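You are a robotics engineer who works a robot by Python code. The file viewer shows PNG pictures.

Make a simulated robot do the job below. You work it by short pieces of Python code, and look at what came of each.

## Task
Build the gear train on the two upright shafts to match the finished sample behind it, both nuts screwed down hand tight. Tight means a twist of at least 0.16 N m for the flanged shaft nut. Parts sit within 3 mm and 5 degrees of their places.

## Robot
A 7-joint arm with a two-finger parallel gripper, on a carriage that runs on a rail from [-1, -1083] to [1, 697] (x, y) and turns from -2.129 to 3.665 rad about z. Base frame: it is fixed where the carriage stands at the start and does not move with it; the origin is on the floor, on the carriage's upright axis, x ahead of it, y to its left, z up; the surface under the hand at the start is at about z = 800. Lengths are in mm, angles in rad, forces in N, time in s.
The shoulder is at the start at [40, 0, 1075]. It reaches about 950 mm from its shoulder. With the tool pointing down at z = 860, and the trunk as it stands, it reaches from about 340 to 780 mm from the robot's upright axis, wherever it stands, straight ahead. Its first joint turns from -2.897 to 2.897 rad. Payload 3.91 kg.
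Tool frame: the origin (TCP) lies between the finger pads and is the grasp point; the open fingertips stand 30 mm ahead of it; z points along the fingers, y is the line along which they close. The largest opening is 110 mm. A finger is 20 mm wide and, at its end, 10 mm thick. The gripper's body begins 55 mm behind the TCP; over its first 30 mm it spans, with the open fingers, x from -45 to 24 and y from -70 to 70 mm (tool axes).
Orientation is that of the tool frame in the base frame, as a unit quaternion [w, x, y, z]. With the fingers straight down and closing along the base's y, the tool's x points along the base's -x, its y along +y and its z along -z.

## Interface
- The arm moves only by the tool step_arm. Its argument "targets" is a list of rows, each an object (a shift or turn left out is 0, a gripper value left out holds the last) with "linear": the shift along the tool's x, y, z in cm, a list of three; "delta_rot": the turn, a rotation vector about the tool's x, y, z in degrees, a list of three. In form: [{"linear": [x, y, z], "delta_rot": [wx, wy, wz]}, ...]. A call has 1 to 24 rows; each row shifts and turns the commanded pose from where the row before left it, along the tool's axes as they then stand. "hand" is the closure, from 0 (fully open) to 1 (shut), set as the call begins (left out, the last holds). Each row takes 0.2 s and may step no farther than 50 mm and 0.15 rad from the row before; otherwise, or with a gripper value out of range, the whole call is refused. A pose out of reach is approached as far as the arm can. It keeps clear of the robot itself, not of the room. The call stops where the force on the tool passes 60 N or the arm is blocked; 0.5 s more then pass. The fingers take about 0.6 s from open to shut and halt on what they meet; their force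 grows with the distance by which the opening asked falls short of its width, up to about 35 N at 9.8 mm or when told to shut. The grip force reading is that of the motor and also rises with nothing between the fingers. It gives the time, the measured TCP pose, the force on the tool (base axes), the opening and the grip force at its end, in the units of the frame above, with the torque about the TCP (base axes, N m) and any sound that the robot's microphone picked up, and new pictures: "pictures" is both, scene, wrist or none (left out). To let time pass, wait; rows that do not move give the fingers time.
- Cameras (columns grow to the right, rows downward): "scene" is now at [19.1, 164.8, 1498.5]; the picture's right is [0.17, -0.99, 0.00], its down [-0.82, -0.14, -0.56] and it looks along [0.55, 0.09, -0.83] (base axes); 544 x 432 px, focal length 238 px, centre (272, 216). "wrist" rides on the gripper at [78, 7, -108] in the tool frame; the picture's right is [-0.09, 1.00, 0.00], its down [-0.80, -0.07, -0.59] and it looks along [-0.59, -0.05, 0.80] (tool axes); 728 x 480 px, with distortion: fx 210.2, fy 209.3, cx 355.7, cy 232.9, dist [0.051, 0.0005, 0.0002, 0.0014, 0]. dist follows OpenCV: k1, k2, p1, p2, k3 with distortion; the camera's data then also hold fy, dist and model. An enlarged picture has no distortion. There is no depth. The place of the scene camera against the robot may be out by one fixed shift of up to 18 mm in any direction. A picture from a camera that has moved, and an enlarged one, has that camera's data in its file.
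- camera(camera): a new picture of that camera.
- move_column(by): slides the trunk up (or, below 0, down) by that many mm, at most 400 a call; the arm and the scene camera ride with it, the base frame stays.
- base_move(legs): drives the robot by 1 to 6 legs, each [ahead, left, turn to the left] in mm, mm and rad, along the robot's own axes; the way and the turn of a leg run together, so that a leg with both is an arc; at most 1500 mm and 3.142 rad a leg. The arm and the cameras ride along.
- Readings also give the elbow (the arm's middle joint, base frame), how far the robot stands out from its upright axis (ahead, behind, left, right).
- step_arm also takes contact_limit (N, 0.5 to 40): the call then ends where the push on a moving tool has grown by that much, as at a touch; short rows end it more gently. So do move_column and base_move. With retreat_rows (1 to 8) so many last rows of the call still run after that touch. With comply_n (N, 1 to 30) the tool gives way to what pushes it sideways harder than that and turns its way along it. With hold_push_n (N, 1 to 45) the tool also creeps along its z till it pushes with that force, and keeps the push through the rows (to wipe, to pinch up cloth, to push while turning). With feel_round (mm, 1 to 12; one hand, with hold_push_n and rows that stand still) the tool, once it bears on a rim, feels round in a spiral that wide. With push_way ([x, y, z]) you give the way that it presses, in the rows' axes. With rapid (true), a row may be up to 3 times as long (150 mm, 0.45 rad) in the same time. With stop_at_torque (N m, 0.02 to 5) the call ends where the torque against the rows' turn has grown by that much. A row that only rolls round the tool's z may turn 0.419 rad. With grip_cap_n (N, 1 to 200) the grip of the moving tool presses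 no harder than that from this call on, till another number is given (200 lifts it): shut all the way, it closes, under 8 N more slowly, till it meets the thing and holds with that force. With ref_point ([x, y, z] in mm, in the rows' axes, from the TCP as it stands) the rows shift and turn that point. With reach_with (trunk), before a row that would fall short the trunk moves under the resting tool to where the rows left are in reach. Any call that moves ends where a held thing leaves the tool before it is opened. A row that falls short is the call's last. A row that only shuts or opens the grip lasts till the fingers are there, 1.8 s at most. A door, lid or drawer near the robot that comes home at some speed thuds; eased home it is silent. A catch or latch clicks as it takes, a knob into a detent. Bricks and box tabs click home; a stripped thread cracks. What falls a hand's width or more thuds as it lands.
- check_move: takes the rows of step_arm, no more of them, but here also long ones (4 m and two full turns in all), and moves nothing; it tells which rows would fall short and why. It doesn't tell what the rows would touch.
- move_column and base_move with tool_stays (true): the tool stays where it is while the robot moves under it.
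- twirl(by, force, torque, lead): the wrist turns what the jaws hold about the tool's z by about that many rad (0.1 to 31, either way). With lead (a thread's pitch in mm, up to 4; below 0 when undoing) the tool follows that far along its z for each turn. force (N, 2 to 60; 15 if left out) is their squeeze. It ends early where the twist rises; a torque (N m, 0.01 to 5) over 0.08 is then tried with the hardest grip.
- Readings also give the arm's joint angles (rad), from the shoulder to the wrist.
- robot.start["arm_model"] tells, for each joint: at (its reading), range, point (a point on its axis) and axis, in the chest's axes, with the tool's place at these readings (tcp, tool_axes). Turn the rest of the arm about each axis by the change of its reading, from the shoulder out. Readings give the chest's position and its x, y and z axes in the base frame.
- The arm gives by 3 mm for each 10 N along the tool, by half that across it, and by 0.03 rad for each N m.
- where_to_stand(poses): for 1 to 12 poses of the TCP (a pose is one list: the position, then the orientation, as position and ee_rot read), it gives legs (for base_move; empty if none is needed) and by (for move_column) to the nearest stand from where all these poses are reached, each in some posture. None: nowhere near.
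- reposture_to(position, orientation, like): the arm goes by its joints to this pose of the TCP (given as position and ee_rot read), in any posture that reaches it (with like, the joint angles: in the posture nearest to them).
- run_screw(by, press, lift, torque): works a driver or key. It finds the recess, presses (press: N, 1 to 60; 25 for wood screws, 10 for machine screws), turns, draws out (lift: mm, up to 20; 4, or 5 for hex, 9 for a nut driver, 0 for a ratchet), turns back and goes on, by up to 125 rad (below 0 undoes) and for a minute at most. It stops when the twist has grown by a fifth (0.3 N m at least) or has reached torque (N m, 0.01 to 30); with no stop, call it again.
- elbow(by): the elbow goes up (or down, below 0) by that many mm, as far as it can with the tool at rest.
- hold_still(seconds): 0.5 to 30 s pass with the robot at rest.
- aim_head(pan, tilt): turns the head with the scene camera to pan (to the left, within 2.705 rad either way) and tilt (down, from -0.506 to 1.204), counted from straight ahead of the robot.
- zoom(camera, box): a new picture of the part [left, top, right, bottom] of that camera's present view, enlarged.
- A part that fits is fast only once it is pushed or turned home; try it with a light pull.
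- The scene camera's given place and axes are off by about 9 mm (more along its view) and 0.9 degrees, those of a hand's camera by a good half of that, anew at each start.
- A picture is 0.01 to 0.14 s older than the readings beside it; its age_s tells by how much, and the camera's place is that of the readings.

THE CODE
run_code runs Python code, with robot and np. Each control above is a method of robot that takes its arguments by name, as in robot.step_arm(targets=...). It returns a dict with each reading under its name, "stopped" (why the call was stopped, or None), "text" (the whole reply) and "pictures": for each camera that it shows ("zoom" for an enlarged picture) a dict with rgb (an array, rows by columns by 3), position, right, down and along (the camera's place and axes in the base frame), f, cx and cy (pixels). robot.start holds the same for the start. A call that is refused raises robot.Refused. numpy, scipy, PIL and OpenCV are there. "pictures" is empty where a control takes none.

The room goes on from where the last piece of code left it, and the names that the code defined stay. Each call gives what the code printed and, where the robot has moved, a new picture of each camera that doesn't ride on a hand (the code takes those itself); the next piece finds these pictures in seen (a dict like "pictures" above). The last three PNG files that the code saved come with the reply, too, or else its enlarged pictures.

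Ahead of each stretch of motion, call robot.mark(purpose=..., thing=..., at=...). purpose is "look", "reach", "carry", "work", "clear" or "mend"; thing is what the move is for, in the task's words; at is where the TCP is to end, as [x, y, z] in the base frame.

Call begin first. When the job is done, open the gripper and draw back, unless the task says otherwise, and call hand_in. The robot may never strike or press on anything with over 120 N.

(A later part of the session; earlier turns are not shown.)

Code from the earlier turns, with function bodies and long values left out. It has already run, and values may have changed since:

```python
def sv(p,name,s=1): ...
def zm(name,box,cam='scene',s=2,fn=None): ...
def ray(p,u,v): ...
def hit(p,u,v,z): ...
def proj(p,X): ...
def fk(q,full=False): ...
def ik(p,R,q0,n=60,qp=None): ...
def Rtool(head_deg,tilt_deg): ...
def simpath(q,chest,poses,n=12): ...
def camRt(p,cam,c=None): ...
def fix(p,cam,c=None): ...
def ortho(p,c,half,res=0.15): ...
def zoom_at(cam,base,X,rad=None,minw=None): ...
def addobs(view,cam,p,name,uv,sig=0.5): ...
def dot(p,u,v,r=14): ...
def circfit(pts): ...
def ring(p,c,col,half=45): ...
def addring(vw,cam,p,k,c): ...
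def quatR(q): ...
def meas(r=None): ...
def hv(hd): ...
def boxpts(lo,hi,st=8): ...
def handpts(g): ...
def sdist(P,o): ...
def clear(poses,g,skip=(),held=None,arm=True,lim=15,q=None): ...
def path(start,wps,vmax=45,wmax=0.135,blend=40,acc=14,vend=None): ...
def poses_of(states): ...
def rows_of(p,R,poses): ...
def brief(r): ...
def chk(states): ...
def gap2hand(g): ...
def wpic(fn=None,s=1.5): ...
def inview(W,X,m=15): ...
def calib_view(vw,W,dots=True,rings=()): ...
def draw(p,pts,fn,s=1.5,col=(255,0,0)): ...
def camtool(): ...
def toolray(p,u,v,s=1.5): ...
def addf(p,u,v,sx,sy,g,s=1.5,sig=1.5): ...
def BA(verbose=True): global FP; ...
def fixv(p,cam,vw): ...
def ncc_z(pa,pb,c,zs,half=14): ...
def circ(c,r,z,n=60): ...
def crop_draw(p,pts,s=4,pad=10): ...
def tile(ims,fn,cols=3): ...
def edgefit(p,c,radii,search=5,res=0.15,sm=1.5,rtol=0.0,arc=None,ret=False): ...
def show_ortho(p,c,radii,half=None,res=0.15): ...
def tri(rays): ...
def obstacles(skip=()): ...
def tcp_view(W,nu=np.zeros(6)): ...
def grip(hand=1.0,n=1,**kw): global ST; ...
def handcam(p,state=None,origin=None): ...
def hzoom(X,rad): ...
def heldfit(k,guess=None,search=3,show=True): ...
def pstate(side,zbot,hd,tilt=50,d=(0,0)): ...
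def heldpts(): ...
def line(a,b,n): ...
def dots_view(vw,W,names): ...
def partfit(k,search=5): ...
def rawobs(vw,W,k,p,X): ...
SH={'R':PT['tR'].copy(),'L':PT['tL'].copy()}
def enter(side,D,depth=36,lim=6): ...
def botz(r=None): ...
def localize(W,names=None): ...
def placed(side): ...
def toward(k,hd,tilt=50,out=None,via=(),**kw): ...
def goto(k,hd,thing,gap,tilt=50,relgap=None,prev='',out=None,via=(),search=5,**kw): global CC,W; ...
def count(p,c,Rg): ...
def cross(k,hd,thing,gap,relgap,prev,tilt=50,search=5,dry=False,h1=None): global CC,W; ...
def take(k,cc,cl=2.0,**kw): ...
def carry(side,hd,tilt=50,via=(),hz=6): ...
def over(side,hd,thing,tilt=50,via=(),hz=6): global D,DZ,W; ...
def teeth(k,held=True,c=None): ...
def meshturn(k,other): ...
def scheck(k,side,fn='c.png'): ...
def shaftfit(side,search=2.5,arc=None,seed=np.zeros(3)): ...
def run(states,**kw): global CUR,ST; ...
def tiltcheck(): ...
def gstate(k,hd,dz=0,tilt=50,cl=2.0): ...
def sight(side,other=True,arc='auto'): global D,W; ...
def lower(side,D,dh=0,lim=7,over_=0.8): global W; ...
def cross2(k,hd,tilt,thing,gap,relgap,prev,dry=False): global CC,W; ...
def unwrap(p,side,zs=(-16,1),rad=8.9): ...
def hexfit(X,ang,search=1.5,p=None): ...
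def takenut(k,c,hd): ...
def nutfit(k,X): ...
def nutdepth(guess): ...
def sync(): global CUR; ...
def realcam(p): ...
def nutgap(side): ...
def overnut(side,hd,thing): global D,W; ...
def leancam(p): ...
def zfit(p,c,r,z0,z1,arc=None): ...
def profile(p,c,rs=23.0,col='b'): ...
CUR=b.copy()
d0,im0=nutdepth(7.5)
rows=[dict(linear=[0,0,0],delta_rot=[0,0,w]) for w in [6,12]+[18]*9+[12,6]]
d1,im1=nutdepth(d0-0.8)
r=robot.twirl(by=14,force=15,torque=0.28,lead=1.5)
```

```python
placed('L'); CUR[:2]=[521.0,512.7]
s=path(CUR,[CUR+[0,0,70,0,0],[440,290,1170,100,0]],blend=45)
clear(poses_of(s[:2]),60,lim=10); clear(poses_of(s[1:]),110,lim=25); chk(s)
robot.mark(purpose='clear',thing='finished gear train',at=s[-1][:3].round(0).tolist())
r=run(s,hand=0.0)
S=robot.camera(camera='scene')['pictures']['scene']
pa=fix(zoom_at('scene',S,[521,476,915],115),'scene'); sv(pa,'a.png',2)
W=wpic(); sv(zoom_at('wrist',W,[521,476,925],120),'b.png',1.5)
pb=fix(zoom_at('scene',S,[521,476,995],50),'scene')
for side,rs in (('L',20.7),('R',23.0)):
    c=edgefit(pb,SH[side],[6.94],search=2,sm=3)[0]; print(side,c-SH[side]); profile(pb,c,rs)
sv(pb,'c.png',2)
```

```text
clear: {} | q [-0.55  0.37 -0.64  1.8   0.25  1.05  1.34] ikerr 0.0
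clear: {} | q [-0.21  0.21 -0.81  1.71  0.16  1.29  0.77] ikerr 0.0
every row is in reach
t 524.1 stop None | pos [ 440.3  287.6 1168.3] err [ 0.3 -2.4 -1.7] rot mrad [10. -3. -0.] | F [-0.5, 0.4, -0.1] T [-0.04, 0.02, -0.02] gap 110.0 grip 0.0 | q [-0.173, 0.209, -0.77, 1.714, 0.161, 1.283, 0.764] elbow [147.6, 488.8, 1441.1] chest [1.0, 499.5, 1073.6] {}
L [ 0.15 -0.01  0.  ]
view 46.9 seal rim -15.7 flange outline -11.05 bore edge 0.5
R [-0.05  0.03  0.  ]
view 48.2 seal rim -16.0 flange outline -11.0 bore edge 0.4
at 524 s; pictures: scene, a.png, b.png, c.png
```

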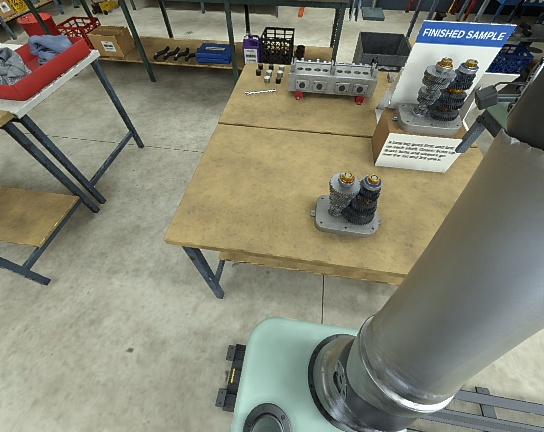

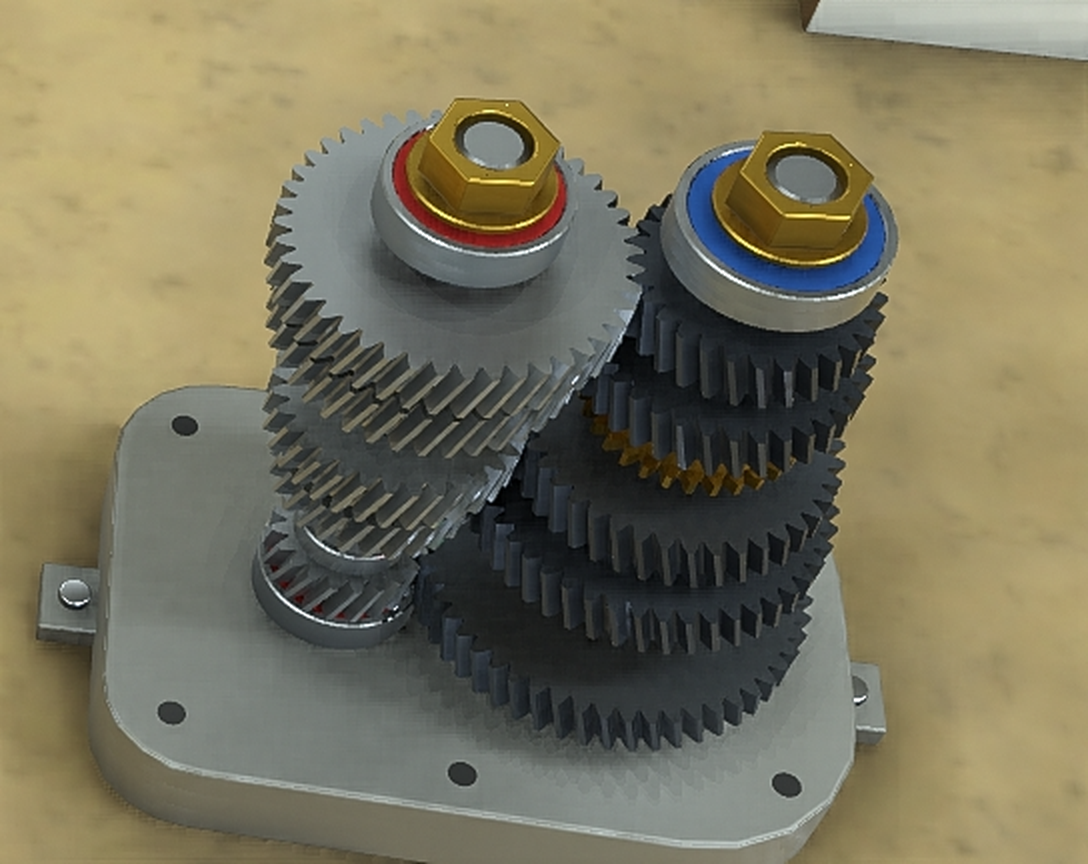

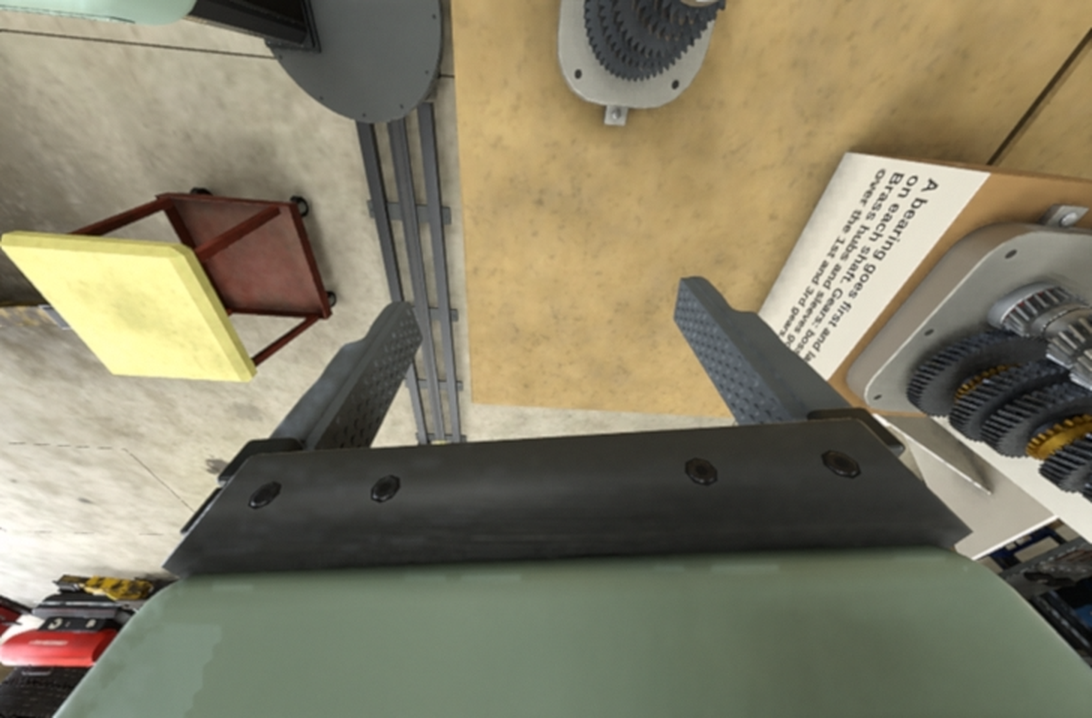

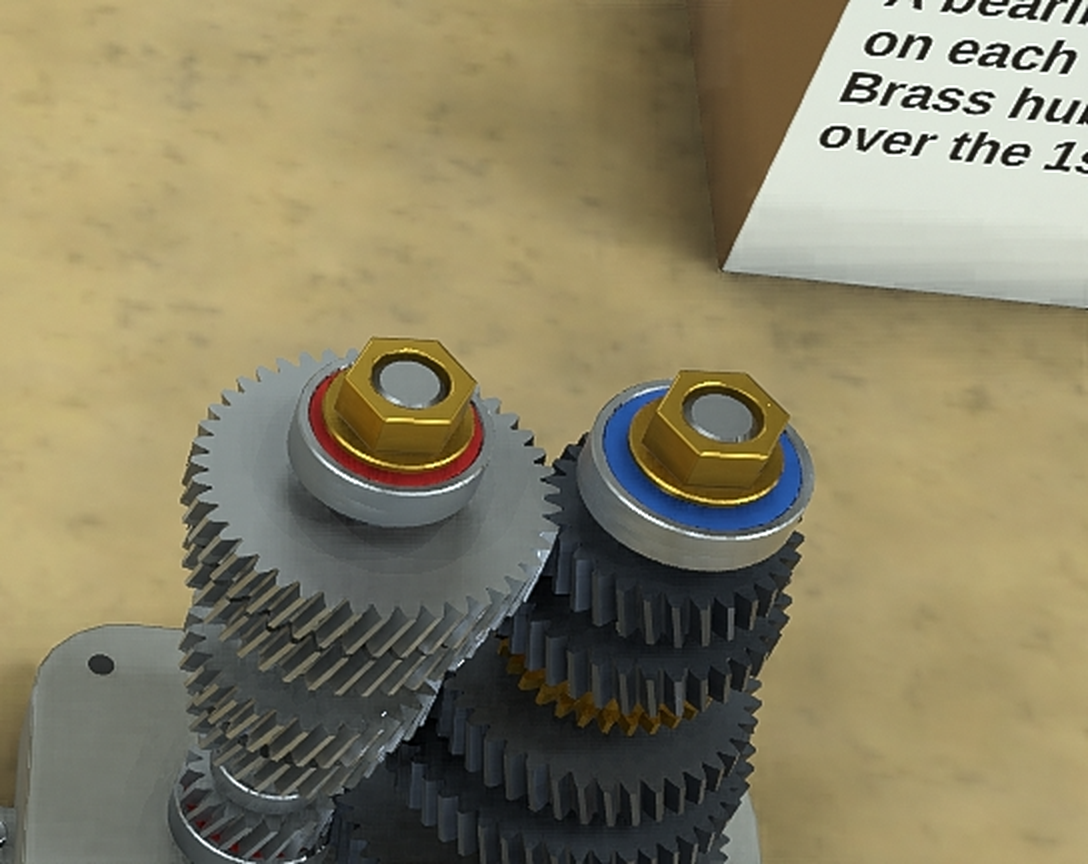

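Request:
hand_in()

```text
Handed in.
```

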